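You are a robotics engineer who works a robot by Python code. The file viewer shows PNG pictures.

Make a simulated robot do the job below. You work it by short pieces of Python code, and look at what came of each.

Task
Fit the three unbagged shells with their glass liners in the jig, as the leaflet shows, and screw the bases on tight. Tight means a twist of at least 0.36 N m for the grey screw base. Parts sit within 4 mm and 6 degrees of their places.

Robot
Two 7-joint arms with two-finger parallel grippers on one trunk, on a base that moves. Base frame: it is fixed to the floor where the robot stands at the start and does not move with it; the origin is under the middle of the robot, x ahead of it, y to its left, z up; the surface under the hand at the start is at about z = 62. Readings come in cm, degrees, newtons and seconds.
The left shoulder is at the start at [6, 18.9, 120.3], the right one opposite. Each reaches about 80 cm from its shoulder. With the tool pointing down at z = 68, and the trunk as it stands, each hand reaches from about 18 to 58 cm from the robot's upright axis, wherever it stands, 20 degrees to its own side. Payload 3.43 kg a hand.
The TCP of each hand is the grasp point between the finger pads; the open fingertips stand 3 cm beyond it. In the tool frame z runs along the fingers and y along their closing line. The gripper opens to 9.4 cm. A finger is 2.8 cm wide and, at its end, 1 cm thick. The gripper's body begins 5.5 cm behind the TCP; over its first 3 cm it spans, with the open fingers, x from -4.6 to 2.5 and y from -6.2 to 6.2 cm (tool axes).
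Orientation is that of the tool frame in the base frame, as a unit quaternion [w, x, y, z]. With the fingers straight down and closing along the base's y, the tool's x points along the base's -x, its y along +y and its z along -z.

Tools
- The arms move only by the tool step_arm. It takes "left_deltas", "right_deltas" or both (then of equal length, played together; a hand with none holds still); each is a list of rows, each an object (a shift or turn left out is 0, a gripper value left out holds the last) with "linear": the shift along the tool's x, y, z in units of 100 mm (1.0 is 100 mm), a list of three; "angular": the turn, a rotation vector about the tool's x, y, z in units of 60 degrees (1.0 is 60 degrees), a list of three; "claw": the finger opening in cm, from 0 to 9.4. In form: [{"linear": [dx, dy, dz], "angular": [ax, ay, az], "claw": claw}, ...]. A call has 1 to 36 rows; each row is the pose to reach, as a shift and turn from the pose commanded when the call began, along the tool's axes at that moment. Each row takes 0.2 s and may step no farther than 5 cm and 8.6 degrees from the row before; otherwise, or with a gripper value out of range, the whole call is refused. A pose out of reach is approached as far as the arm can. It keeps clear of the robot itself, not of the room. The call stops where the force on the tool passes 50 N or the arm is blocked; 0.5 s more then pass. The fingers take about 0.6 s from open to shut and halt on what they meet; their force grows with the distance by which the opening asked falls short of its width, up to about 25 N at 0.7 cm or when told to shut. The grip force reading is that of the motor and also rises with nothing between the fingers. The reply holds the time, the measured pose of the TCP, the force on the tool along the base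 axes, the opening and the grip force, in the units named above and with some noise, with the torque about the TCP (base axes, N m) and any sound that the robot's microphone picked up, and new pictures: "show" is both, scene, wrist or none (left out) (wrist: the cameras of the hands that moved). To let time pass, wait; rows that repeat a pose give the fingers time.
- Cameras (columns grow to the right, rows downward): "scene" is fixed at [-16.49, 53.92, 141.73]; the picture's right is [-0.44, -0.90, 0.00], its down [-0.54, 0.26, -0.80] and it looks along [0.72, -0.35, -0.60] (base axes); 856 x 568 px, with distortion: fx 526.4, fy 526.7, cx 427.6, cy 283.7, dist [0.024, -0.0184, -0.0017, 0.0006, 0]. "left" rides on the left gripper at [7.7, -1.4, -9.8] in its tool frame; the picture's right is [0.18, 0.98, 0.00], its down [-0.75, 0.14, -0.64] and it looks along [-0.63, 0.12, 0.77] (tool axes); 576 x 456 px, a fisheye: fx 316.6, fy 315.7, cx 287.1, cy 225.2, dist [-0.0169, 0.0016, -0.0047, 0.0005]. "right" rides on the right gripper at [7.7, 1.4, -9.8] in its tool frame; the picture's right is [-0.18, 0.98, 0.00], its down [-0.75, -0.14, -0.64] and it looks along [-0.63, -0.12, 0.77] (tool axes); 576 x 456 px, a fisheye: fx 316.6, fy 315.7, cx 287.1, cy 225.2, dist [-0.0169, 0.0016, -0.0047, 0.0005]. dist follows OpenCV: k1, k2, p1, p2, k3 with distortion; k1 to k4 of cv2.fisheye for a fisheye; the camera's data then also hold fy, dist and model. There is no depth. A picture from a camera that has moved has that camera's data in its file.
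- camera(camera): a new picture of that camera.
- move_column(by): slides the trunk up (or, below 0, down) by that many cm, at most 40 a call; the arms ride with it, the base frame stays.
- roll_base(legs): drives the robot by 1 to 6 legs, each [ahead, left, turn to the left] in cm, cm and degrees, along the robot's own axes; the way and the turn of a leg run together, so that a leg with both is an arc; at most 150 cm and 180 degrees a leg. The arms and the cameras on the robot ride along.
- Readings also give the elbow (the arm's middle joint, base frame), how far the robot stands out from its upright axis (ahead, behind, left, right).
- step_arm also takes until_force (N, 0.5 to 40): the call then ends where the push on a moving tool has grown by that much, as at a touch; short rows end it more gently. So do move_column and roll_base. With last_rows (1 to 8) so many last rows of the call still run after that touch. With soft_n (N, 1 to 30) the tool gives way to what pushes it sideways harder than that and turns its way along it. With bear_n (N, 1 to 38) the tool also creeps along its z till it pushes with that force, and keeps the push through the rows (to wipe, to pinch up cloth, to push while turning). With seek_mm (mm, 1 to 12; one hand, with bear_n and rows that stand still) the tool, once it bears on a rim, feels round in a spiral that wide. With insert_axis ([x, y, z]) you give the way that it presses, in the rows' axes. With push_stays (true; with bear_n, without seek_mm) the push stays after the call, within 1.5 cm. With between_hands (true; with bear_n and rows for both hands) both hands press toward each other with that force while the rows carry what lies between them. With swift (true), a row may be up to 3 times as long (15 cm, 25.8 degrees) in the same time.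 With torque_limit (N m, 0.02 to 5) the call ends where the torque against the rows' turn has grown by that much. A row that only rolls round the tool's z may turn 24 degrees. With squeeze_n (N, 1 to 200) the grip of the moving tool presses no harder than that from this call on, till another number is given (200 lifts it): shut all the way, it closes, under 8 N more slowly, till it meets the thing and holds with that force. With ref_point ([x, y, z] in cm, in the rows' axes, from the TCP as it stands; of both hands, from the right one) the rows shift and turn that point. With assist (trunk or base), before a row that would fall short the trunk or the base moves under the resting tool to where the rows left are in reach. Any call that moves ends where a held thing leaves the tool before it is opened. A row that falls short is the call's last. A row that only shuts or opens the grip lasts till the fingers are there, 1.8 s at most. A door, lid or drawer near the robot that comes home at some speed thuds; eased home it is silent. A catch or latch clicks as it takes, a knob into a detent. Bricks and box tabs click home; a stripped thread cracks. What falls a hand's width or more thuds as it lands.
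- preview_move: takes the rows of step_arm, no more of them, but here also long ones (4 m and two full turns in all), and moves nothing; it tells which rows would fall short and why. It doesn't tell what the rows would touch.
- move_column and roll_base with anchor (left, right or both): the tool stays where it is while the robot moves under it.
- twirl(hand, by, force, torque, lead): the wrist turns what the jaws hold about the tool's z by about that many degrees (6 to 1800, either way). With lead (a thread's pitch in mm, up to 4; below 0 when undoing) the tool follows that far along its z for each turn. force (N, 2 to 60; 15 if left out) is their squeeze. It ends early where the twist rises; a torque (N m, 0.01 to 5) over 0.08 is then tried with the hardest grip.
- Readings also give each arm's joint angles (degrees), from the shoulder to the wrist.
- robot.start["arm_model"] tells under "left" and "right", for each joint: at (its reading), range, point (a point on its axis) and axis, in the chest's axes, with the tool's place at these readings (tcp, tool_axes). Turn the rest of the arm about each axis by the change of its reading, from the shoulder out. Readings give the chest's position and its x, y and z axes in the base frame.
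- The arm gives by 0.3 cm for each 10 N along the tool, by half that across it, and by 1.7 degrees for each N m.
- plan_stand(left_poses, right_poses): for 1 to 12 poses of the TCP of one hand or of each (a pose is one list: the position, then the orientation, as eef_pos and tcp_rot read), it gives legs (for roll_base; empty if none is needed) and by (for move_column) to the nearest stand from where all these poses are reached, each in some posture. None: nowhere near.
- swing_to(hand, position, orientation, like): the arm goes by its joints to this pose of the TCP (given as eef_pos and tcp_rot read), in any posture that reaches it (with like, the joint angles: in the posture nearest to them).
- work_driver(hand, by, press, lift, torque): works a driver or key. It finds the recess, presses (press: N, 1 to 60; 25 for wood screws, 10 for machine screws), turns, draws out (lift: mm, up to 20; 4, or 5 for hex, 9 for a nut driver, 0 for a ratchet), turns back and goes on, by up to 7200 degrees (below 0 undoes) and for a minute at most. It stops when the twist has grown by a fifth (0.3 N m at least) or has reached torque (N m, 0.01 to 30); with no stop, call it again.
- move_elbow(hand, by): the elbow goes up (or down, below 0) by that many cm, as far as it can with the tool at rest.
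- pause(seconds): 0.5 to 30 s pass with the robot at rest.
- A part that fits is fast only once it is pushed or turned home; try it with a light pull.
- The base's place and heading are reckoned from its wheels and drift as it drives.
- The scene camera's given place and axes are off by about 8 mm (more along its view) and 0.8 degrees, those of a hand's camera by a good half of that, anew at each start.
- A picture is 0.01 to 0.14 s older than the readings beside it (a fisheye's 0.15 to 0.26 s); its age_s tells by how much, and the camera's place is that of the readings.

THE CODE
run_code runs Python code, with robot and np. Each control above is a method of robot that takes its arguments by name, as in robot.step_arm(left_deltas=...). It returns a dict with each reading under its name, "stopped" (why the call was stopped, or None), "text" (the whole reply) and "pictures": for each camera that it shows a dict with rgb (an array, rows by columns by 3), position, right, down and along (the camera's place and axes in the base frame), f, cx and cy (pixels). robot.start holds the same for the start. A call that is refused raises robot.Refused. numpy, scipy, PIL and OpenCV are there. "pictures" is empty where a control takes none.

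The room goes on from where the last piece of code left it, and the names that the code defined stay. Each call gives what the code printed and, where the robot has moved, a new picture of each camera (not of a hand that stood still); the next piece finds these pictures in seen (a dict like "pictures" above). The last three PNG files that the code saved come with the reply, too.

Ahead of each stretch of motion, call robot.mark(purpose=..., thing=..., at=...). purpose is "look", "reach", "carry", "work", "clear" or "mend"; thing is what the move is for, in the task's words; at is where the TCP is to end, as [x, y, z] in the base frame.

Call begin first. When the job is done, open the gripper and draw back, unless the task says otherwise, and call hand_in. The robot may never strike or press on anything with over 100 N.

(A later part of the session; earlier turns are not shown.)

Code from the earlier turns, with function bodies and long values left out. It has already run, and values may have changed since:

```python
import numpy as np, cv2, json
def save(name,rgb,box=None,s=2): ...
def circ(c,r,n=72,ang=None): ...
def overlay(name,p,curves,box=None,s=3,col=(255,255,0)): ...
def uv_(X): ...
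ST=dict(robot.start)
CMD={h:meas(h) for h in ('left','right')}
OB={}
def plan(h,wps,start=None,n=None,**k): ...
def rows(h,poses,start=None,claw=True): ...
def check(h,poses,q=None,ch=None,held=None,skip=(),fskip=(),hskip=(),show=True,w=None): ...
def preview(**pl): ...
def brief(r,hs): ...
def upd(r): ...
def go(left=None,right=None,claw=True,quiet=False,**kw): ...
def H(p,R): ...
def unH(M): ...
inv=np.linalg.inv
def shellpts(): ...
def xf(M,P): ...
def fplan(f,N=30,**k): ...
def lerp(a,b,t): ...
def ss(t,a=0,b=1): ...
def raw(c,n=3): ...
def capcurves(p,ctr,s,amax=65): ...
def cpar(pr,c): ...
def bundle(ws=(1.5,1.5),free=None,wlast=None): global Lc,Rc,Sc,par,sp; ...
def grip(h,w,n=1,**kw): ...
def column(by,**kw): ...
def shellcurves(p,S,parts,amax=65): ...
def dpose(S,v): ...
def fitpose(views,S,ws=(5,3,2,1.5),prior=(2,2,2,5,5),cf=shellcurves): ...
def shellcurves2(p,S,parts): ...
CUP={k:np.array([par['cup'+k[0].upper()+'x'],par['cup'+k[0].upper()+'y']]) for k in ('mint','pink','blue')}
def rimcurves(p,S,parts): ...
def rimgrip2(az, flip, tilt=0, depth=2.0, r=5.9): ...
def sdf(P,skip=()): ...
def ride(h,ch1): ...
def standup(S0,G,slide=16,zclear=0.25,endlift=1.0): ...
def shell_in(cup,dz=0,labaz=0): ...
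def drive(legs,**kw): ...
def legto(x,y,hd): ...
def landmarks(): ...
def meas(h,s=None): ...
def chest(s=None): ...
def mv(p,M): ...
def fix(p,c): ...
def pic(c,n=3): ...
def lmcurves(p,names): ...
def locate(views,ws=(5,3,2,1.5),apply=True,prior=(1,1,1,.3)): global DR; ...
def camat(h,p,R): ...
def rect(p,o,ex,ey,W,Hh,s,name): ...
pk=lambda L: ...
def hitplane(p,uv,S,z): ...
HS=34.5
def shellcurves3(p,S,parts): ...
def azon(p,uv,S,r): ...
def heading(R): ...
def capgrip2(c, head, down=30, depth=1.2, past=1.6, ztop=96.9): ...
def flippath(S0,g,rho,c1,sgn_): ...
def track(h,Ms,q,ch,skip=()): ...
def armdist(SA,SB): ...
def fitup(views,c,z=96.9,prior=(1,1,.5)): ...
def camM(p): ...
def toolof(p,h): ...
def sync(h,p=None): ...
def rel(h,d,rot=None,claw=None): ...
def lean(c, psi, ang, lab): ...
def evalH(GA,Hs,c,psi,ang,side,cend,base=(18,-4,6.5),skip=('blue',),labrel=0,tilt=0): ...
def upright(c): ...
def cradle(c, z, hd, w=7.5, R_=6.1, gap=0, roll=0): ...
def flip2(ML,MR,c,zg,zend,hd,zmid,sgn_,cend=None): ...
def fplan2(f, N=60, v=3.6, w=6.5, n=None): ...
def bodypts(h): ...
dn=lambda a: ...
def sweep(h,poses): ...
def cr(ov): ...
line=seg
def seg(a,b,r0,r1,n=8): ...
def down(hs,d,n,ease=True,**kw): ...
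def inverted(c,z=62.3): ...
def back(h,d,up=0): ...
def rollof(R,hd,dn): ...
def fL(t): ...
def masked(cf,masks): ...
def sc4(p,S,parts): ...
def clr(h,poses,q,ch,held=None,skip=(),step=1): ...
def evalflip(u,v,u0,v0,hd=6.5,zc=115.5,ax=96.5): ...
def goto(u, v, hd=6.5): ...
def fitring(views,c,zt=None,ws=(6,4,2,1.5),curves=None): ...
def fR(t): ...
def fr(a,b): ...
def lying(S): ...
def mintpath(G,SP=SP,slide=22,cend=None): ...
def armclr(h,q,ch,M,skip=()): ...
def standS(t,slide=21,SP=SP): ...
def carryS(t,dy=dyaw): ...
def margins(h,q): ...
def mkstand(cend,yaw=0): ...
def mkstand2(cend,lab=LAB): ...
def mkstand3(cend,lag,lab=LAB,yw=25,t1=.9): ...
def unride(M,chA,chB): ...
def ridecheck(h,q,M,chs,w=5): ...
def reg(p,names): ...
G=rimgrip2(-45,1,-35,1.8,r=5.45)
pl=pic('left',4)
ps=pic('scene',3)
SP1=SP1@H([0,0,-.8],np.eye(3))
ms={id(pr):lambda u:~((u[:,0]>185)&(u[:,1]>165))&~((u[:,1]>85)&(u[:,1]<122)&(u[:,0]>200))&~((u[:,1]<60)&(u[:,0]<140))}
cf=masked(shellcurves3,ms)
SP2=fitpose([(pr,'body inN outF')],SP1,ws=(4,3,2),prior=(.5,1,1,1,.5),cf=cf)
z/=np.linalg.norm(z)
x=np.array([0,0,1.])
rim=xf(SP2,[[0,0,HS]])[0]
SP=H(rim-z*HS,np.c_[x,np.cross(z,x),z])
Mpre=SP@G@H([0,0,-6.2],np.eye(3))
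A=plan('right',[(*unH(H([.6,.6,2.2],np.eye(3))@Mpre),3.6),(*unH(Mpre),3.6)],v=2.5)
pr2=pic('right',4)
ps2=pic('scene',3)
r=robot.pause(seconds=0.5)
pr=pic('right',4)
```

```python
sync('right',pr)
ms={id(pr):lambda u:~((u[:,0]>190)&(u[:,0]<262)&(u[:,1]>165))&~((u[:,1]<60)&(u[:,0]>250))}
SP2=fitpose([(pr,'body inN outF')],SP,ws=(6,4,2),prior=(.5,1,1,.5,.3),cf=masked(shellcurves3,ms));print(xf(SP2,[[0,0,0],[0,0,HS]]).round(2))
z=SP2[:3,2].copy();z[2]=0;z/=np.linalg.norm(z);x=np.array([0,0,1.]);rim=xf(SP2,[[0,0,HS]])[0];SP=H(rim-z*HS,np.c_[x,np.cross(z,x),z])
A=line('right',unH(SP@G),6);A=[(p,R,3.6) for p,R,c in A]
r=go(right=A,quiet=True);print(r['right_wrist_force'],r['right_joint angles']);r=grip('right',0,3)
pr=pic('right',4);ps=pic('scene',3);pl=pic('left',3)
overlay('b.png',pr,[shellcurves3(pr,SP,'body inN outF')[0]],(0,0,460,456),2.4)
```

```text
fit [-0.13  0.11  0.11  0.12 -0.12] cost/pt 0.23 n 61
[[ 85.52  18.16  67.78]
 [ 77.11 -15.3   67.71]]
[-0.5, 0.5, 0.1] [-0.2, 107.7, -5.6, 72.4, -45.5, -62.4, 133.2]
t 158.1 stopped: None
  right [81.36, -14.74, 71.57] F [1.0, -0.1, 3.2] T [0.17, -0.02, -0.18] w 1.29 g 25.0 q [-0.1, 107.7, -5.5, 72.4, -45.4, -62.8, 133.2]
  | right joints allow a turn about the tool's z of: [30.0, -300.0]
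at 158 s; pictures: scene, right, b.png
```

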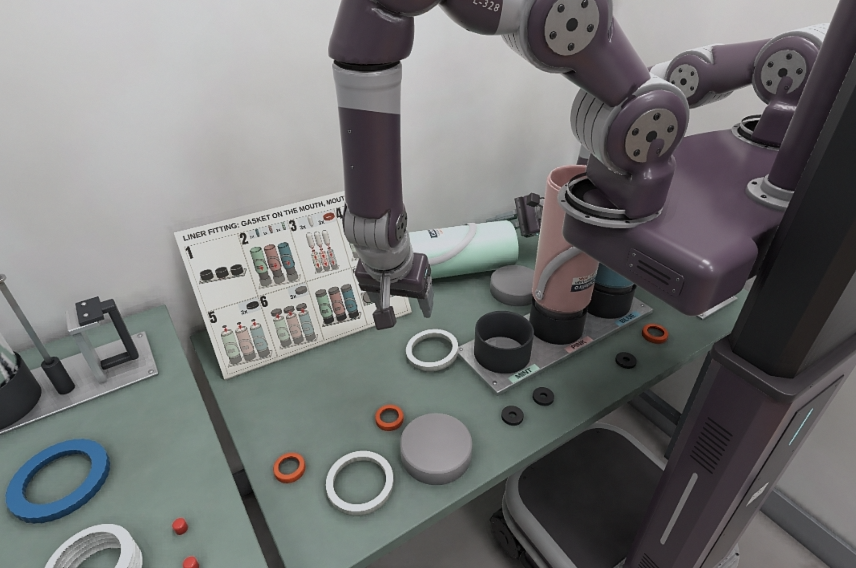

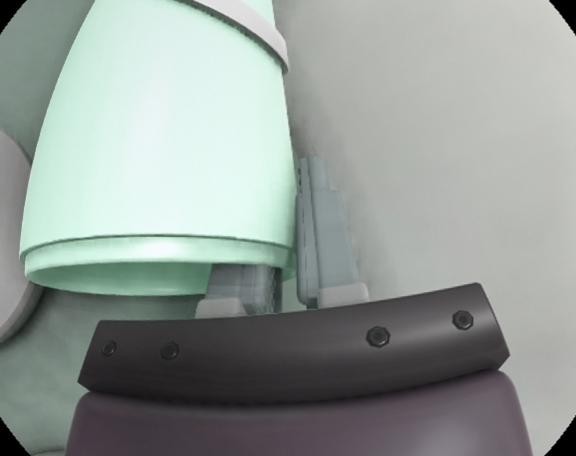

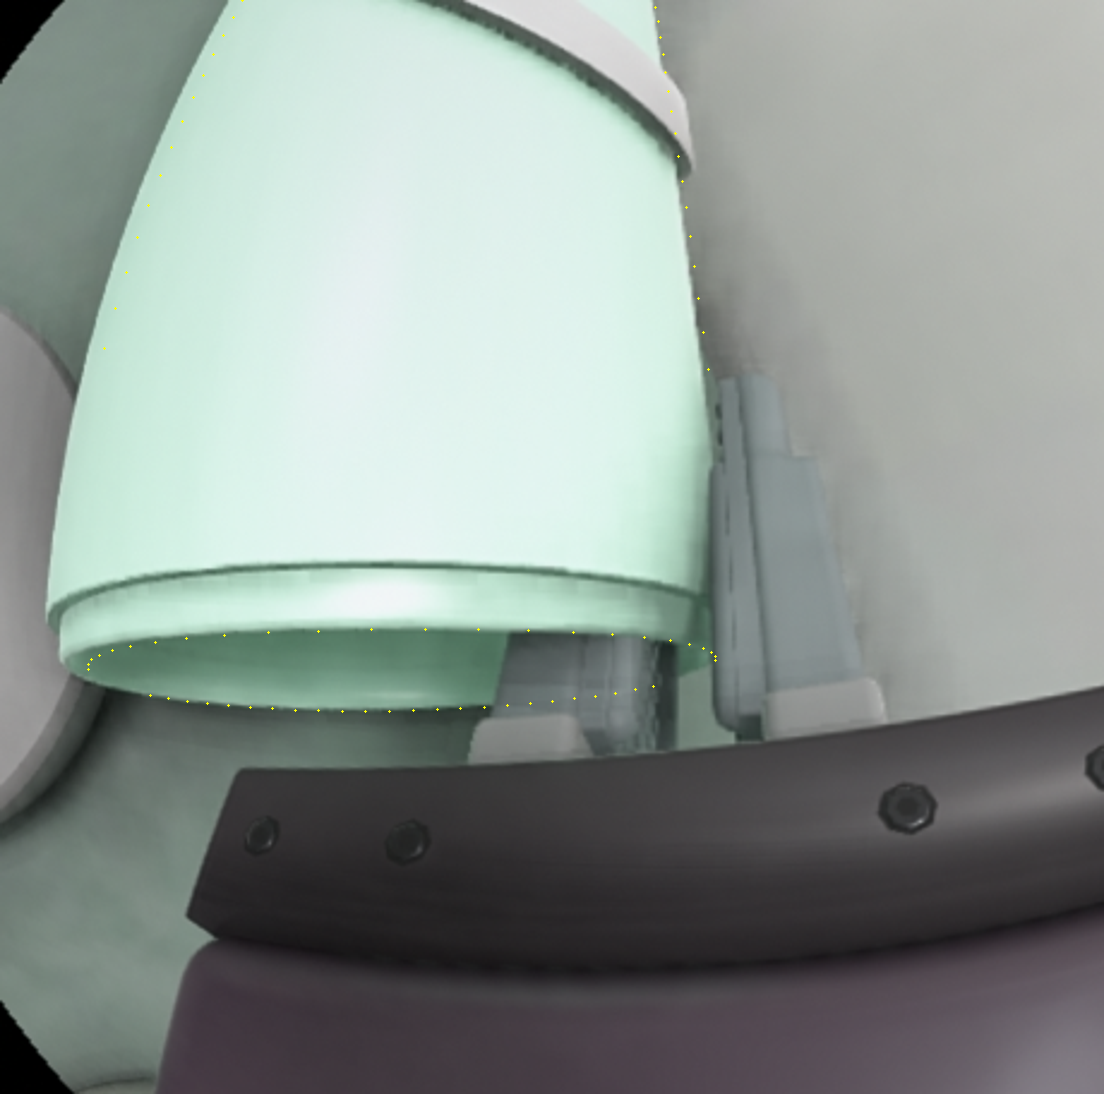

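```python
LAB=-20.5;sync('right',pr)
GB=inv(SP)@H(*CMD['right'])
Sup=standS(1,SP=SP);yaw0=np.degrees(np.arctan2(Sup[1,0],Sup[0,0]));dyaw=(186.5-LAB-yaw0+180)%360-180;print(dyaw)
f=mkstand3((70.5,5.0),.15,yw=25)
A=fplan(lambda t:(*unH(f(t)@GB),0),N=80,v=2.2,w=5.2);print(len(A))
held=xf(inv(GB),shellpts());check('right',A,held=held,skip=('mintL',),hskip=('table',));
k=int(len(A)*.5);print(robot.preview_move(right_deltas=rows('right',A[:36]))['text'])
for a in A[::3]: S=H(*a[:2])@inv(GB);print(S[:3,3].round(1),round(np.degrees(np.arcsin(min(1,S[2,2])))),a[0].round(1))
```

```text
131.1002061564035
35
right n 35 ikerr 0.02 qend [-38.  54. -10. 114. -61. -18.  36.] qmin [-40.  54. -10.  73. -61. -63.  20.] qmax [  2. 107.  -1. 117.  -4. -16. 133.] 
    [(('held', 'baseM'), (0.4, 0)), (('held', 'wallB'), (0.9, 0)), (('body', 'pinkJ'), (1.9, 33)), (('arm', 'blueJ'), (3.8, 0)), (('arm', 'lin3'), (4.0, 1))]
every row is in reach
[85.4 17.5 67.8] 0 [ 81. -15.  72.]
[84.3 14.4 66.5] 11 [ 80.1 -16.8  76.8]
[83.3 12.5 66.2] 23 [ 79.4 -15.6  83.1]
[82.2 10.8 65.8] 34 [ 78.9 -13.4  88.1]
[81.   9.4 65.3] 43 [ 78.6 -10.6  91.6]
[79.7  8.2 64.8] 52 [77.9 -7.5 93.9]
[78.3  7.2 64.2] 60 [76.8 -4.2 95.3]
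[76.9  6.4 63.7] 68 [75.1 -1.  95.9]
[75.3  5.8 63.2] 75 [72.9  1.9 96. ]
[73.7  5.4 62.9] 82 [70.3  4.5 95.8]
[72.   5.1 62.8] 87 [67.5  6.4 95.6]
[70.5  5.  63. ] 90 [65.2  6.6 95.7]
at 158 s; pictures: scene
```

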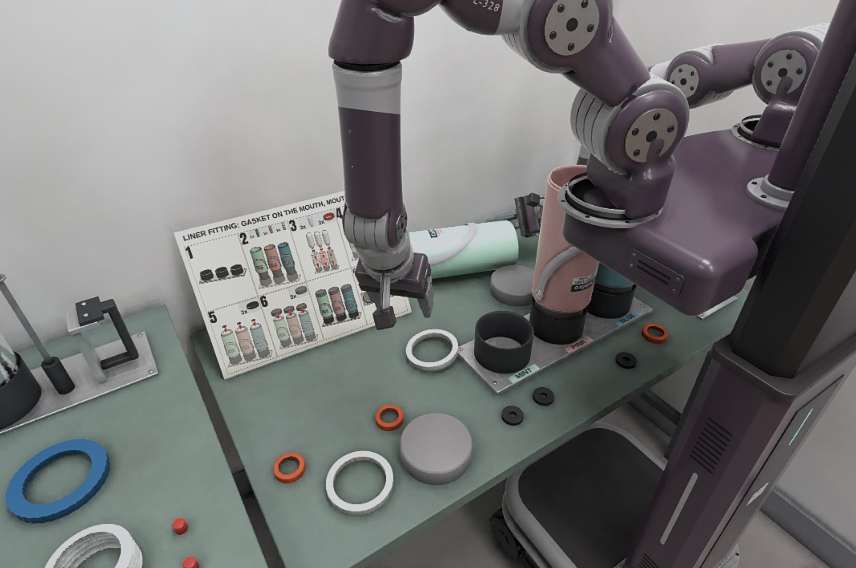

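```python
f0=f;f=lambda t:H([0,0,.9*ss(t,.3,.8)],np.eye(3))@f0(t)
A=fplan(lambda t:(*unH(f(t)@GB),0),N=80,v=2.2,w=5.2)
r=go(right=A[:14])
print(armclr('right',np.array(ST['right_joint angles']),chest(),H(*meas('right')),skip=('mintL',)))
```

```text
t 161.4 stopped: None
  right [78.61, -9.91, 92.58] F [0.3, -0.2, -0.1] T [0.23, -0.06, -0.01] w 1.28 g 25.1 q [-18.9, 56.8, -0.5, 116.3, -8.5, -40.7, 67.6]
  | right joints allow a turn about the tool's z of: [100.0, -240.0]
(7.3, 'b_pinkJ')
at 161 s; pictures: scene, right
```

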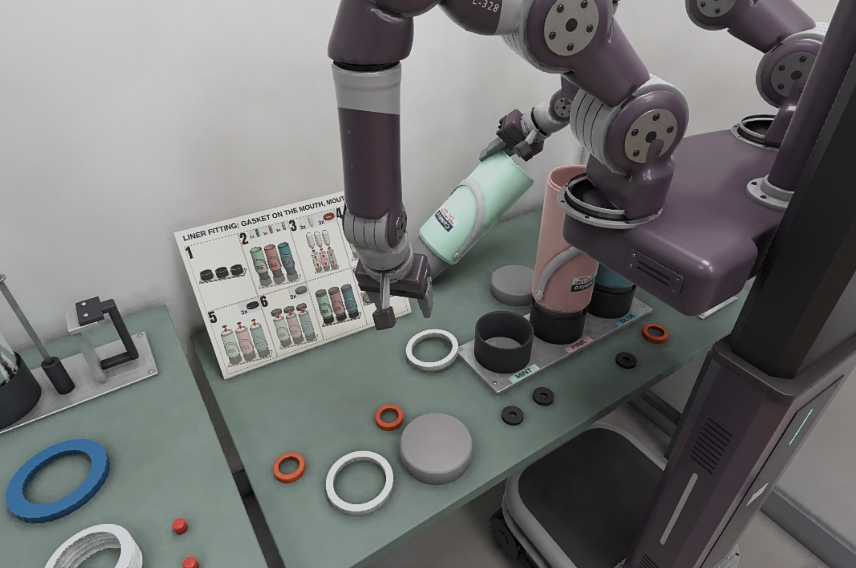

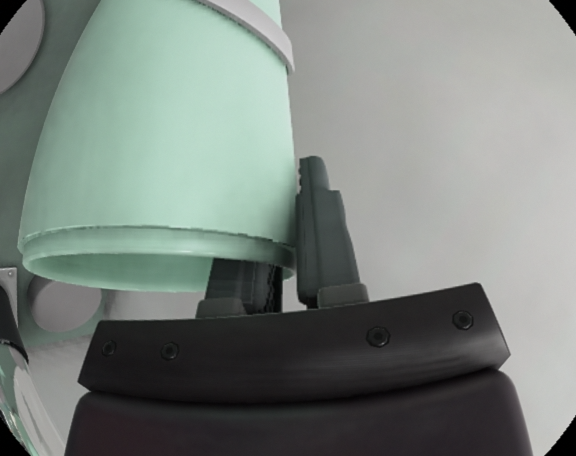

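```python
OB.pop('mintL')
robot.mark(purpose='carry',thing='mint shell',at=[float(x) for x in (shell_in('mint',0,LAB)@GB)[:3,3]])
r=go(right=A[14:])
r=column(10)
pr=pic('right',4);ps=pic('scene',4);pl=pic('left',4);sync('right',pr);sync('left',pl)
SH=H(*CMD['right'])@inv(GB)
SHf=fitpose([(ps,'top cap body'),(pr,'body inN outF')],SH,ws=(9,6,4,2),prior=(3,3,1,5,5),cf=shellcurves3);print(SH[:3,2:].round(3),SHf[:3,2:].round(3))
overlay('a.png',ps,[shellcurves3(ps,SHf,'top cap body outF')[0]],(380,90,600,340),4)
overlay('b.png',pr,[shellcurves3(pr,SHf,'body inN outF')[0]],(0,0,400,340),2.4)
```

```text
t 165.9 stopped: None
  right [65.2, 6.15, 96.21] F [-0.3, -0.5, -2.2] T [0.0, 0.15, 0.0] w 1.14 g 24.8 q [-38.6, 51.0, -6.5, 112.9, -61.5, -18.1, 36.7]
  | right joints allow a turn about the tool's z of: [130.0, -210.0]
t 167.6 stopped: None
  left [44.26, 28.51, 99.52] F [0.2, 0.0, -0.5] T [0.0, -0.01, 0.01] w 6.53 g 0.1 q [68.6, 43.0, 14.4, 120.8, -119.0, -25.7, 4.2]
  right [65.19, 6.17, 106.22] F [0.0, 0.2, -2.4] T [-0.02, 0.16, 0.01] w 1.14 g 25.2 q [-38.6, 51.2, -6.9, 113.2, -61.3, -18.1, 36.5]
[25.79, -14.41, 128.08]
fit [-1.1  -1.75  0.12 -3.33  2.6 ] cost/pt 0.81 n 118
[[3.0000e-03 7.0401e+01]
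 [3.0000e-03 4.8490e+00]
 [1.0000e+00 7.3784e+01]] [[-1.1000e-02  7.0587e+01]
 [-6.9000e-02  6.9060e+00]
 [ 9.9800e-01  7.3898e+01]]
at 168 s; pictures: scene, right, left, a.png, b.png
```

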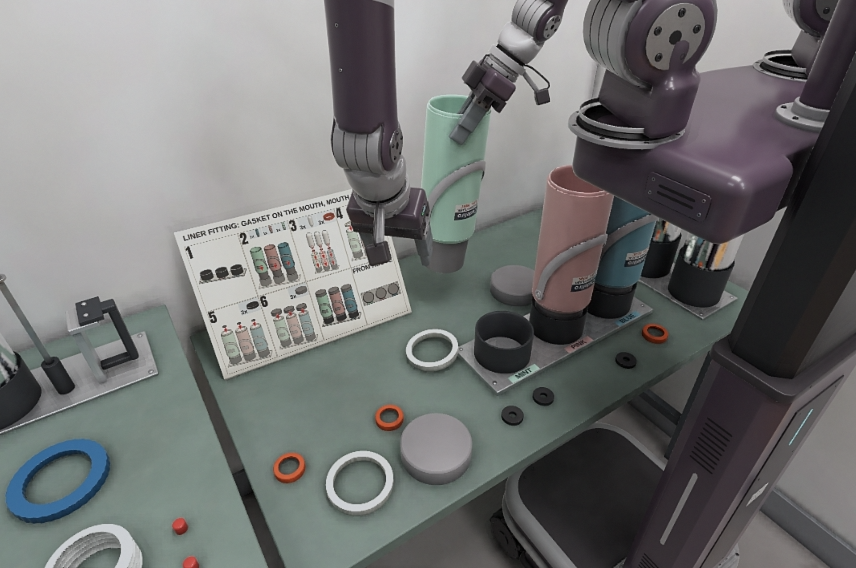

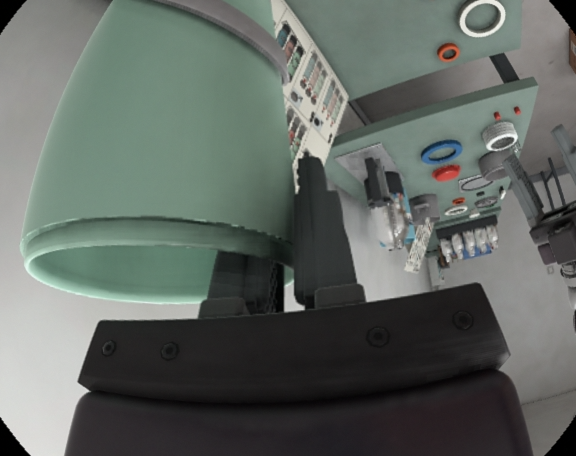

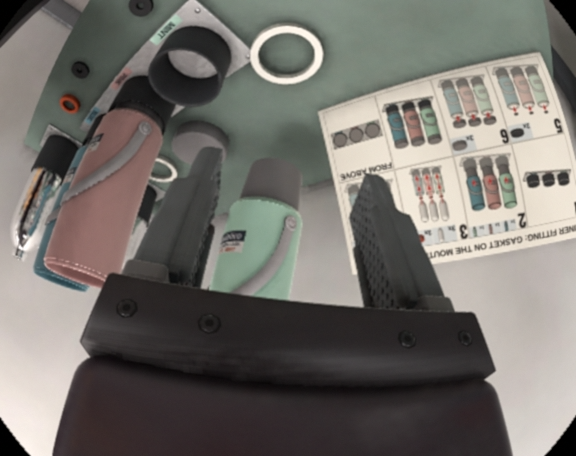

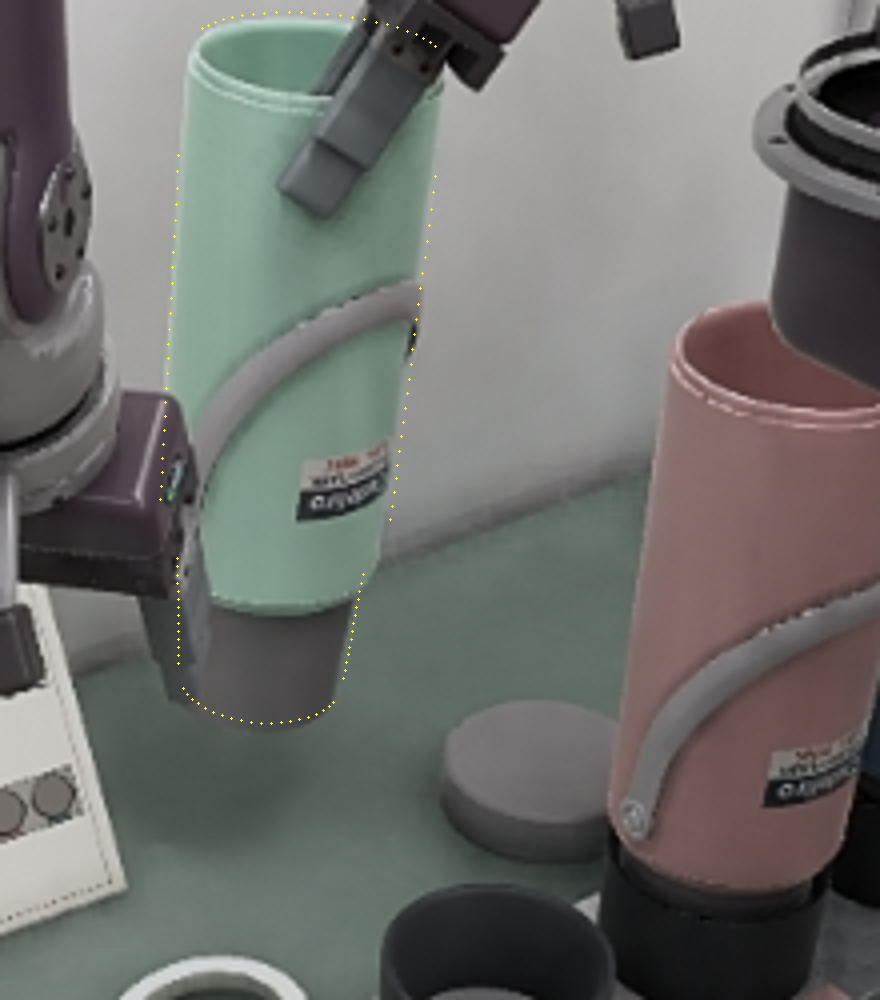

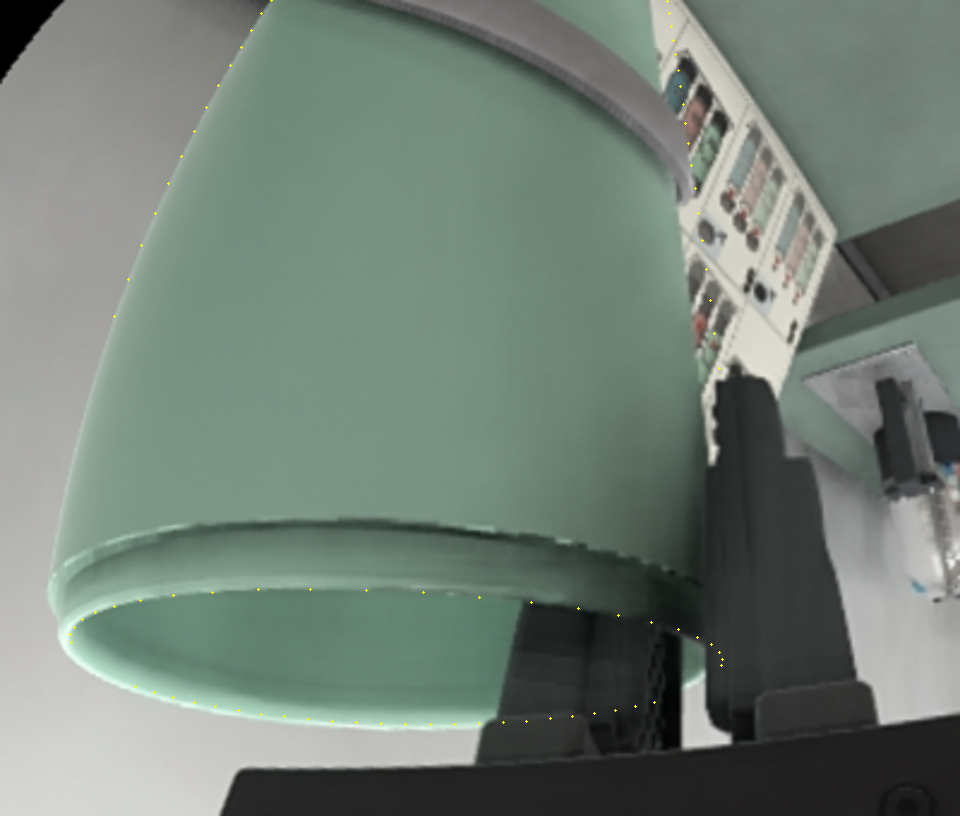

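```python
ms={id(ps):lambda u:~((u[:,0]<433)&(u[:,1]>185))&~((u[:,0]>465)&(u[:,1]<118)),id(pr):lambda u:(u[:,0]<205),id(pl):lambda u:(u[:,1]<285)&(u[:,0]>218)}
SHf=fitpose([(ps,'top cap body outF'),(pr,'body inN outF'),(pl,'top cap body')],SHf,ws=(6,4,2),prior=(3,3,1,5,5),cf=masked(shellcurves3,ms));print(SHf[:3,2:].round(3))
print('knob',azon(pl,(290.5,223),SHf,6.75))
GB=inv(SHf)@H(*CMD['right'])
LAB=azon(pl,(290.5,223),SHf,6.75)[0]+90;print(LAB)
A=plan('right',[(*unH(H([6,1,0],np.eye(3))@shell_in('mint',9.2,LAB)@GB),0),(*unH(shell_in('mint',8.6,LAB)@GB),0)],v=2.8);A+=[A[-1]]
check('right',A,held=xf(inv(GB),shellpts()));print(armdist(sweep('left',[(*CMD['left'],6.5)]*len(A)),sweep('right',A)))
Dn=plan('right',[(*unH(shell_in('mint',0,LAB)@GB),0)],start=A[-1],v=2);print(robot.preview_move(right_deltas=rows('right',A+Dn))['text'])
```

```text
fit [-0.66  0.22 -0.09  0.25  0.4 ] cost/pt 0.62 n 139
[[-1.9000e-02  7.1274e+01]
 [-6.8000e-02  7.0120e+00]
 [ 9.9700e-01  7.3821e+01]]
knob (np.float64(-101.0), np.float64(10.8))
-11.0
right n 11 ikerr 0.02 qend [-74.  41.   4. 128.  21. -24.  -4.] qmin [-74.  41.  -6. 114. -58. -24.  -5.] qmax [-40.  51.   4. 128.  21. -16.  35.] 
    [(('held', 'cupM'), (2.0, 10)), (('held', 'pinkJ'), (2.0, 9)), (('held', 'leaflet'), (4.2, 0)), (('held', 'cupP'), (5.1, 10)), (('held', 'ringM'), (8.9, 6))]
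0.672127363780727
right hand would fall short: row 7, 8, 9, 10, 11, 12, 13, 14, 15, 16, 17, 18 (row 7: the arm would meet the robot's body; short by 0.9 cm and 0.0 degrees; the last pose is in reach with the trunk moved by -25.0 cm; with assist the robot looks for a place from which the rows are in reach)
at 168 s; pictures: scene
```

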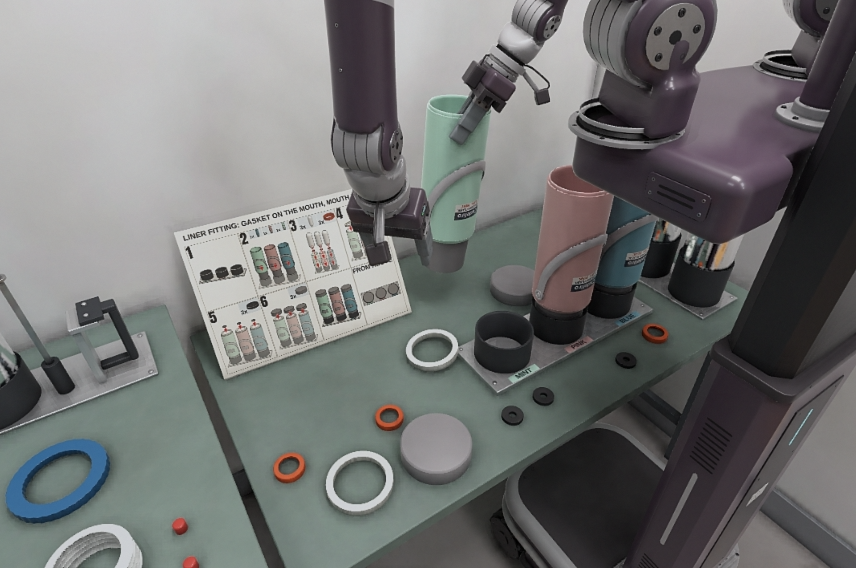

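```python
pr=pic('right',12);pl=pic('left',12)
save('a.png',pr['rgb'],(330,110,530,290),7)
save('b.png',pl['rgb'],(330,150,500,270),9)
ps=pic('scene',12);save('c.png',ps['rgb'],(280,200,360,290),12)
```

```text
at 168 s; pictures: a.png, b.png, c.png
```

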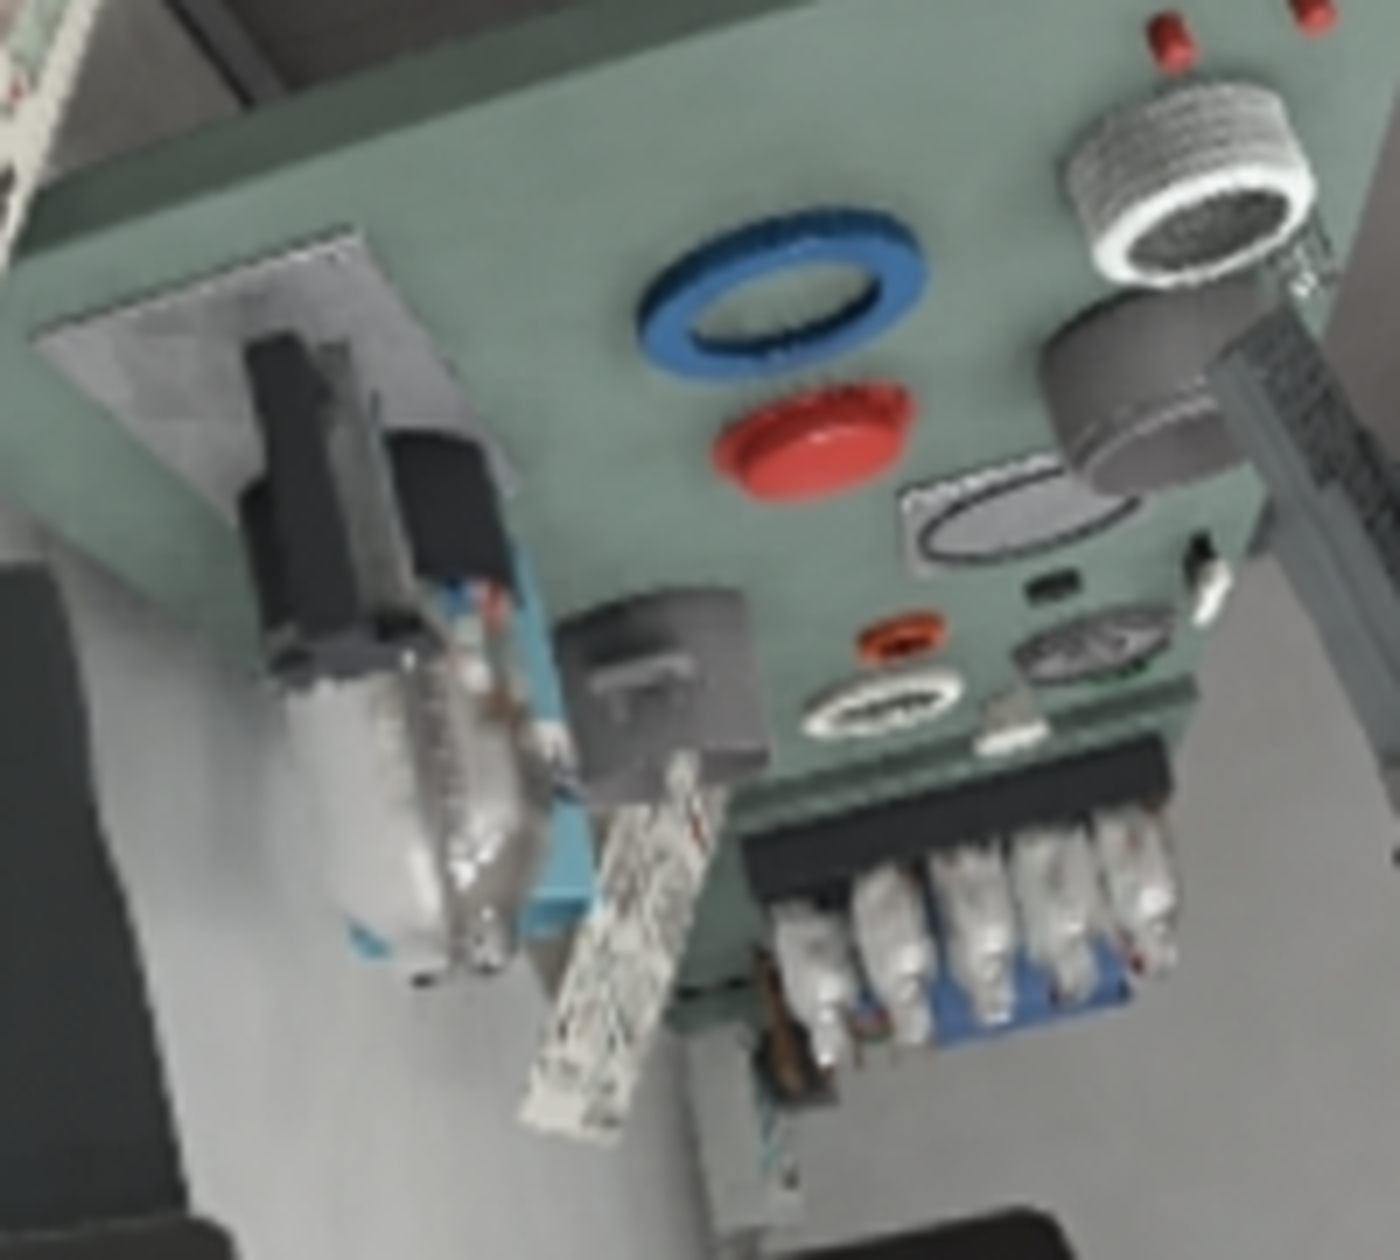

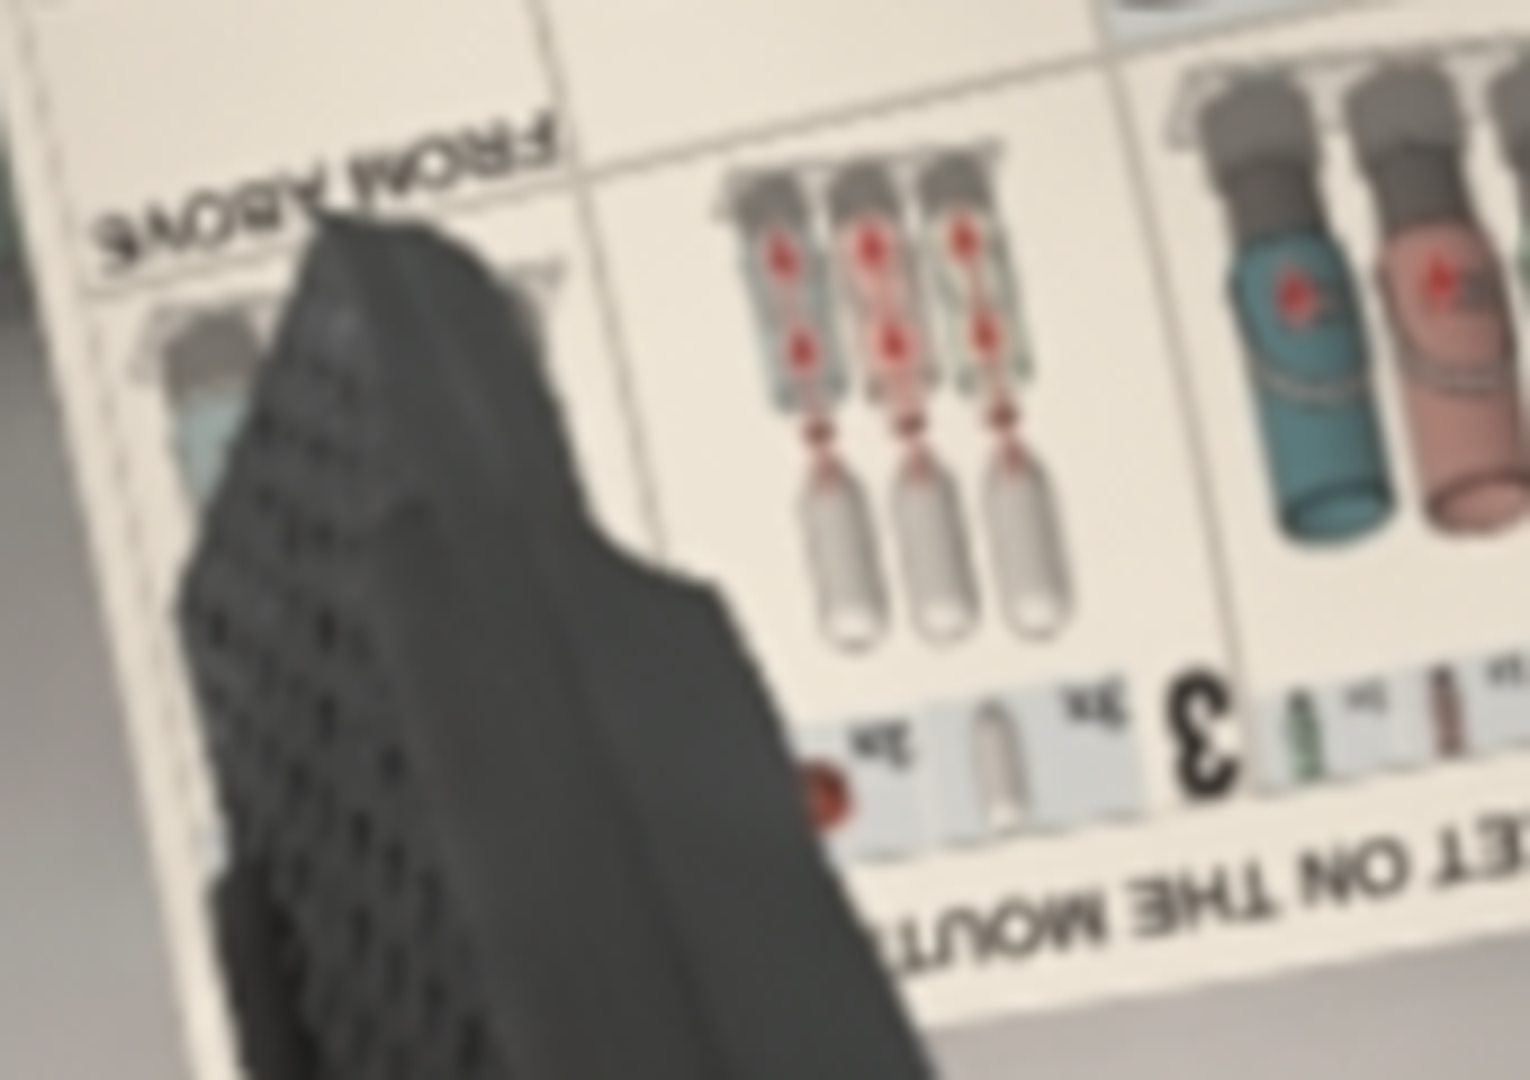

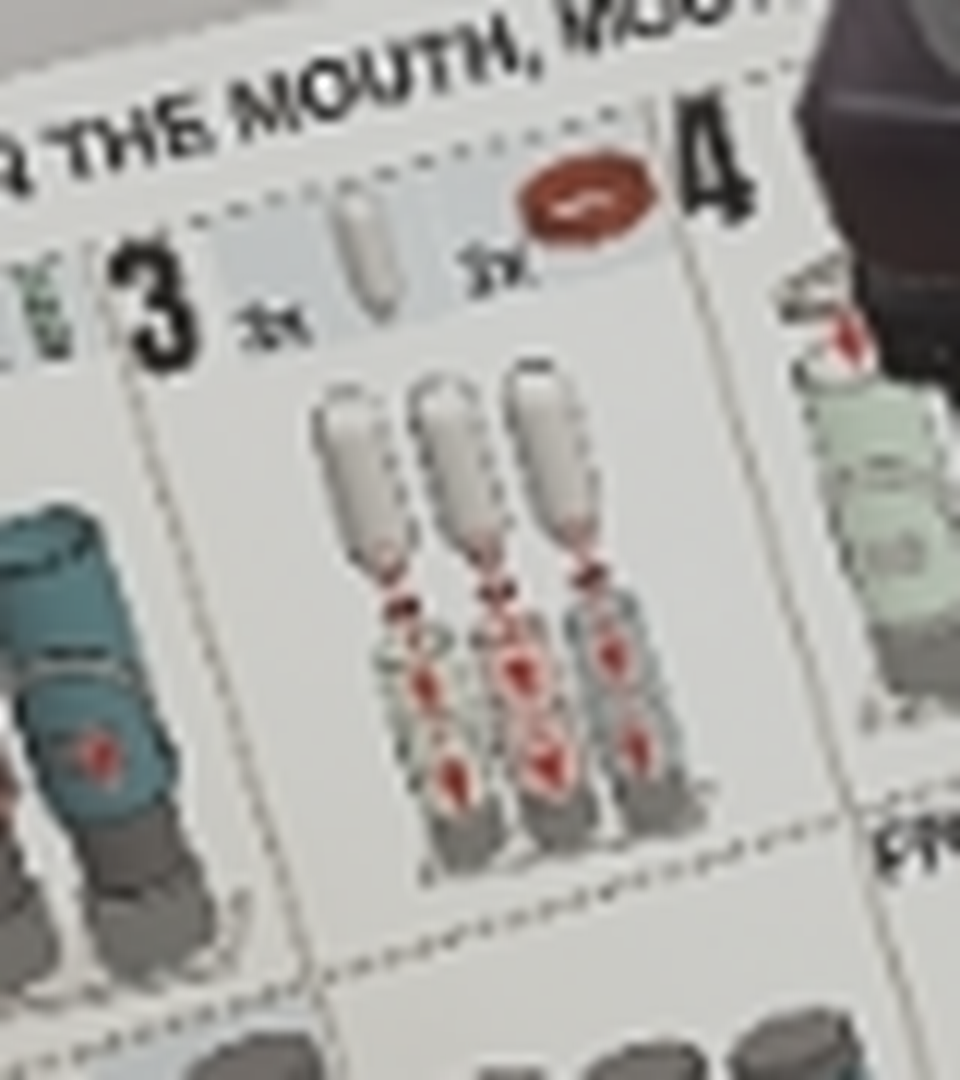

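```python
r=goto(13,-13)
pl=pic('left',4);v=locate([(pl,'cupM ringM baseM')])
pr=pic('right',3);pl=pic('left',3);ps=pic('scene',3);sync('right',pr);sync('left',pl)
SH=H(*CMD['right'])@inv(GB);print(SH[:3,2:].round(2),uv_(chest()[0]))
A=plan('right',[(*unH(shell_in('mint',8.6,LAB)@GB),0)],v=2.8);A+=[A[-1]]*2
check('right',A,held=xf(inv(GB),shellpts()));print(armdist(sweep('left',[(*CMD['left'],6.5)]*len(A)),sweep('right',A)))
Dn=plan('right',[(*unH(shell_in('mint',0,LAB)@GB),0)],start=A[-1],v=2);pv=robot.preview_move(right_deltas=rows('right',A+Dn))['text'];print(pv)
```

```text
t 169.5 stopped: None
  left [32.28, 31.23, 99.7] F [-0.5, -0.4, -0.1] T [-0.01, -0.01, 0.04] w 6.53 g 0.1 q [68.6, 42.9, 14.4, 120.9, -119.0, -25.7, 4.2]
  right [53.5, 9.15, 106.35] F [-0.9, -0.7, -3.4] T [0.02, 0.15, 0.02] w 1.14 g 25.3 q [-38.5, 51.3, -6.9, 113.1, -61.5, -18.1, 36.7]
[13.56, -12.17, 7.0] [14.2, -12.05, 127.99] [45.6, 25.3, 53.3, 27.9]
drift x,y,yaw,z [ 0.12 -0.62  0.63  0.41] cost/pt 0.58 122
[[-2.000e-02  5.949e+01]
 [-7.000e-02  1.001e+01]
 [ 1.000e+00  7.374e+01]] [ 12.7 -13.5]
right n 8 ikerr 0.00 qend [-53.  43.   2. 124.  -5. -20.   2.] qmin [-53.  43.  -6. 114. -58. -20.   2.] qmax [-39.  51.   2. 124.  -5. -17.  34.] 
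    [(('held', 'cupM'), (2.0, 7)), (('held', 'pinkJ'), (2.0, 5)), (('held', 'cupP'), (5.1, 7)), (('held', 'ringM'), (9.0, 3)), (('held', 'table'), (9.4, 7))]
11.566511024268944
every row is in reach
at 170 s; pictures: scene, right, left
```

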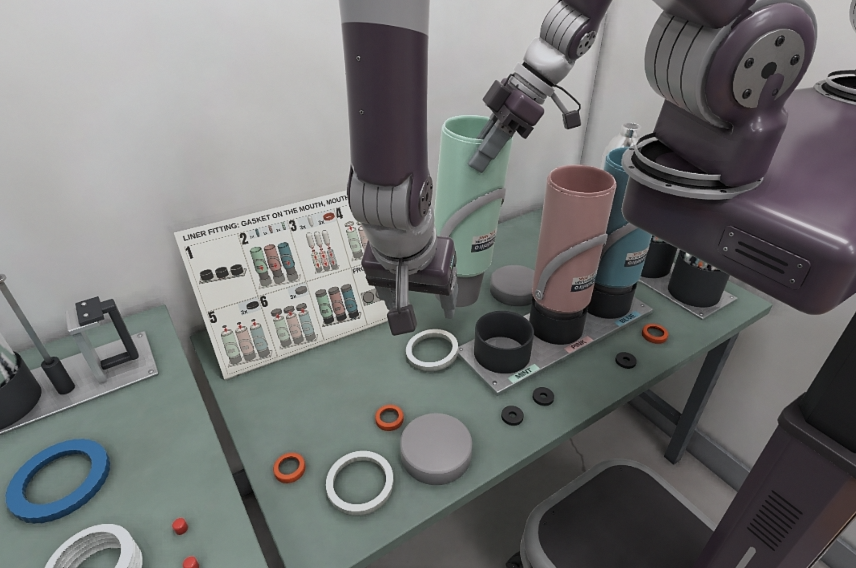

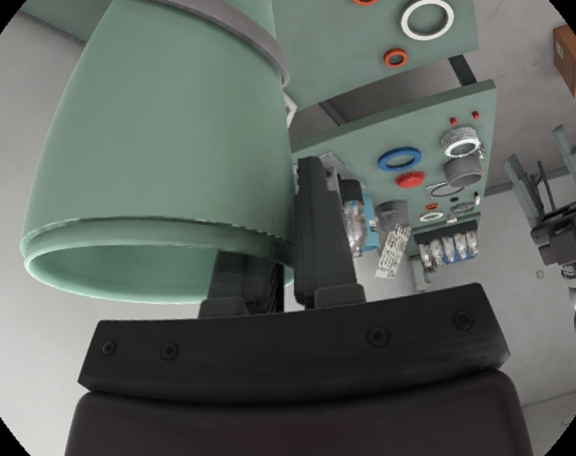

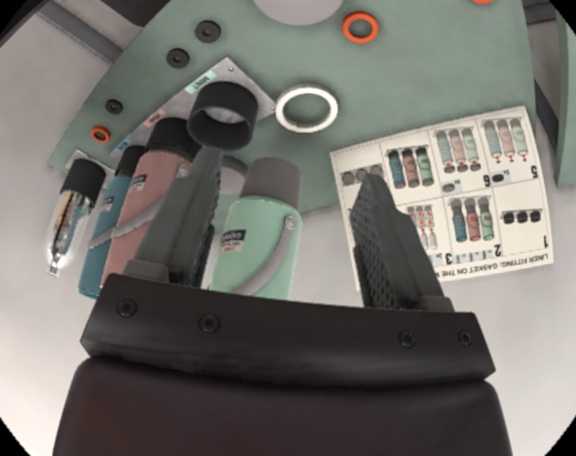

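```python
r=go(right=A)
pr=pic('right',3);pl=pic('left',4);ps=pic('scene',4);sync('right',pr)
SH=H(*CMD['right'])@inv(GB)
pl=reg(pl,'ringM g1 p1 p2')
ms={id(ps):lambda u:~((u[:,0]>500)&(u[:,1]<175))&(u[:,1]>100),id(pr):lambda u:(u[:,0]<205),id(pl):lambda u:(u[:,1]<148)|((u[:,0]>226)&(u[:,1]<285))}
SHf=fitpose([(ps,'top cap body outF'),(pr,'body inN outF'),(pl,'top cap body')],SH,ws=(6,4,2),prior=(1,1,.5,2,2),cf=masked(shellcurves3,ms));print(SH[:3,2:].round(3),SHf[:3,2:].round(3),CUP['mint'])
overlay('a.png',ps,[shellcurves3(ps,SHf,'top cap body outF')[0],circ((*CUP['mint'],69.9),5.66),circ((*CUP['mint'],69.9),5.0)],(440,120,580,390),4)
overlay('b.png',pl,[shellcurves3(pl,SHf,'top cap body')[0],circ((*CUP['mint'],69.9),5.66)],(130,60,330,300),4)
```

```text
t 171.2 stopped: None
  right [43.51, 7.48, 104.8] F [-0.3, 0.5, -2.8] T [0.09, 0.11, 0.03] w 1.14 g 25.1 q [-53.3, 42.1, 3.8, 123.8, -4.7, -20.6, 2.5]
  | right joints allow a turn about the tool's z of: [170.0, -170.0]
reg [-0.05 -0.03  0.05  0.5 ] 0.30
fit [ 0.43 -0.38  0.07 -0.58 -0.23] cost/pt 0.58 n 173
[[ 3.0000e-03  4.8435e+01]
 [-5.0000e-03  5.2640e+00]
 [ 1.0000e+00  7.2120e+01]] [[ 9.0000e-03  4.7916e+01]
 [-1.3000e-02  5.4960e+00]
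 [ 1.0000e+00  7.2188e+01]] [48.44700355  5.14074334]
at 171 s; pictures: scene, right, a.png, b.png
```

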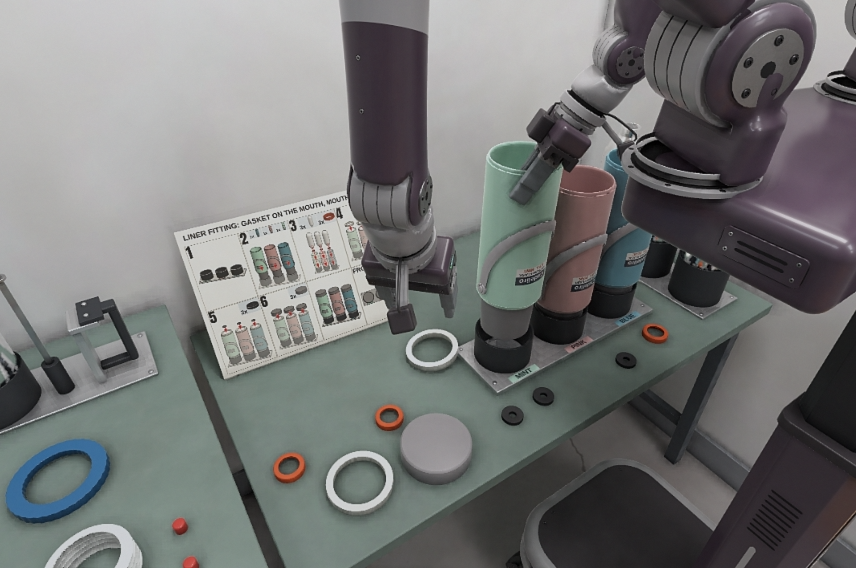

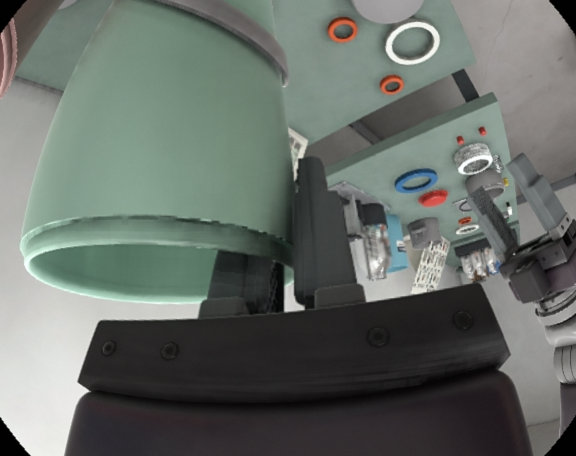

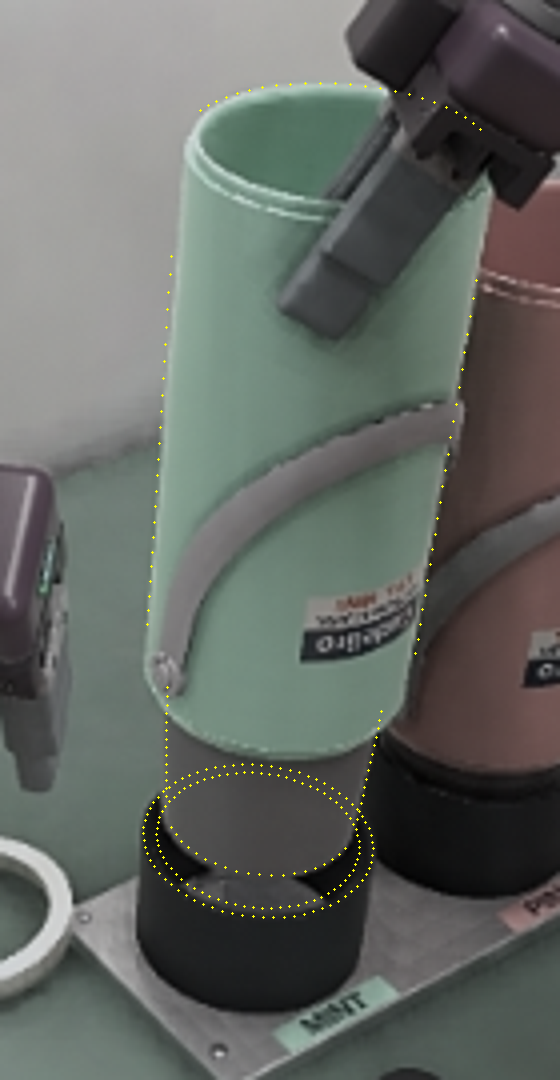

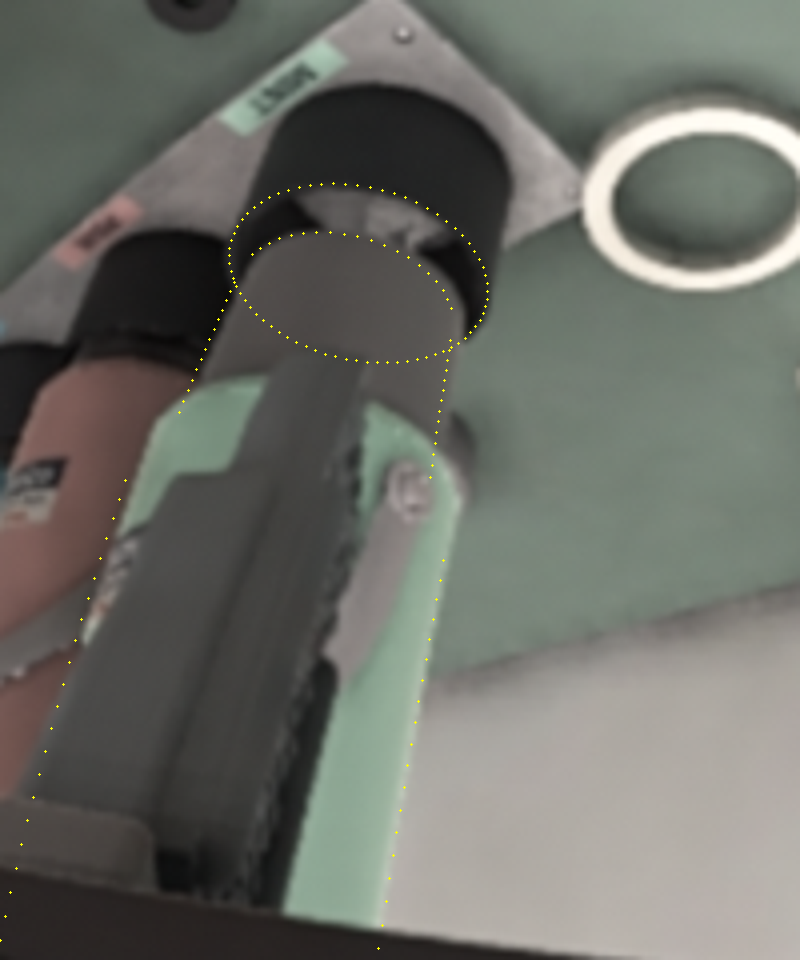

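```python
p,R=CMD['right'];d=np.array([.33,-.22,0])
A=[(p+d*min(1,(i+1)/2)-[0,0,z],R,0) for i,z in enumerate([.5,1,1.5,2,2.5,3,3.5,4,4.5,5,5.5,6,6.5,7,7.4,7.8,8.1,8.4,8.65,8.9,9.15,9.4,9.65])]
r=go(right=A,until_force=4)
print((H(*meas('right'))@inv(GB))[:3,2:].round(3))
```

```text
t 175.5 stopped: stopped in row 19 (right hand): the force on the tool changed by as much as was asked; the commanded pose now lies on the row's line, as far along as the tool got
  right [43.73, 7.35, 96.6] F [0.8, 0.5, -2.1] T [0.05, 0.15, -0.03] w 1.13 g 25.3 q [-52.7, 54.7, 8.6, 115.7, -3.9, -29.7, 1.0]
  | right joints allow a turn about the tool's z of: [170.0, -170.0]
  | stopped in row 19 (right hand): the force on the tool changed by as much as was asked; the commanded pose now lies on the row's line, as far along as the tool got
[[ 1.0000e-03  4.8606e+01]
 [-1.0000e-03  5.0760e+00]
 [ 1.0000e+00  6.3893e+01]]
at 176 s; pictures: scene, right
```

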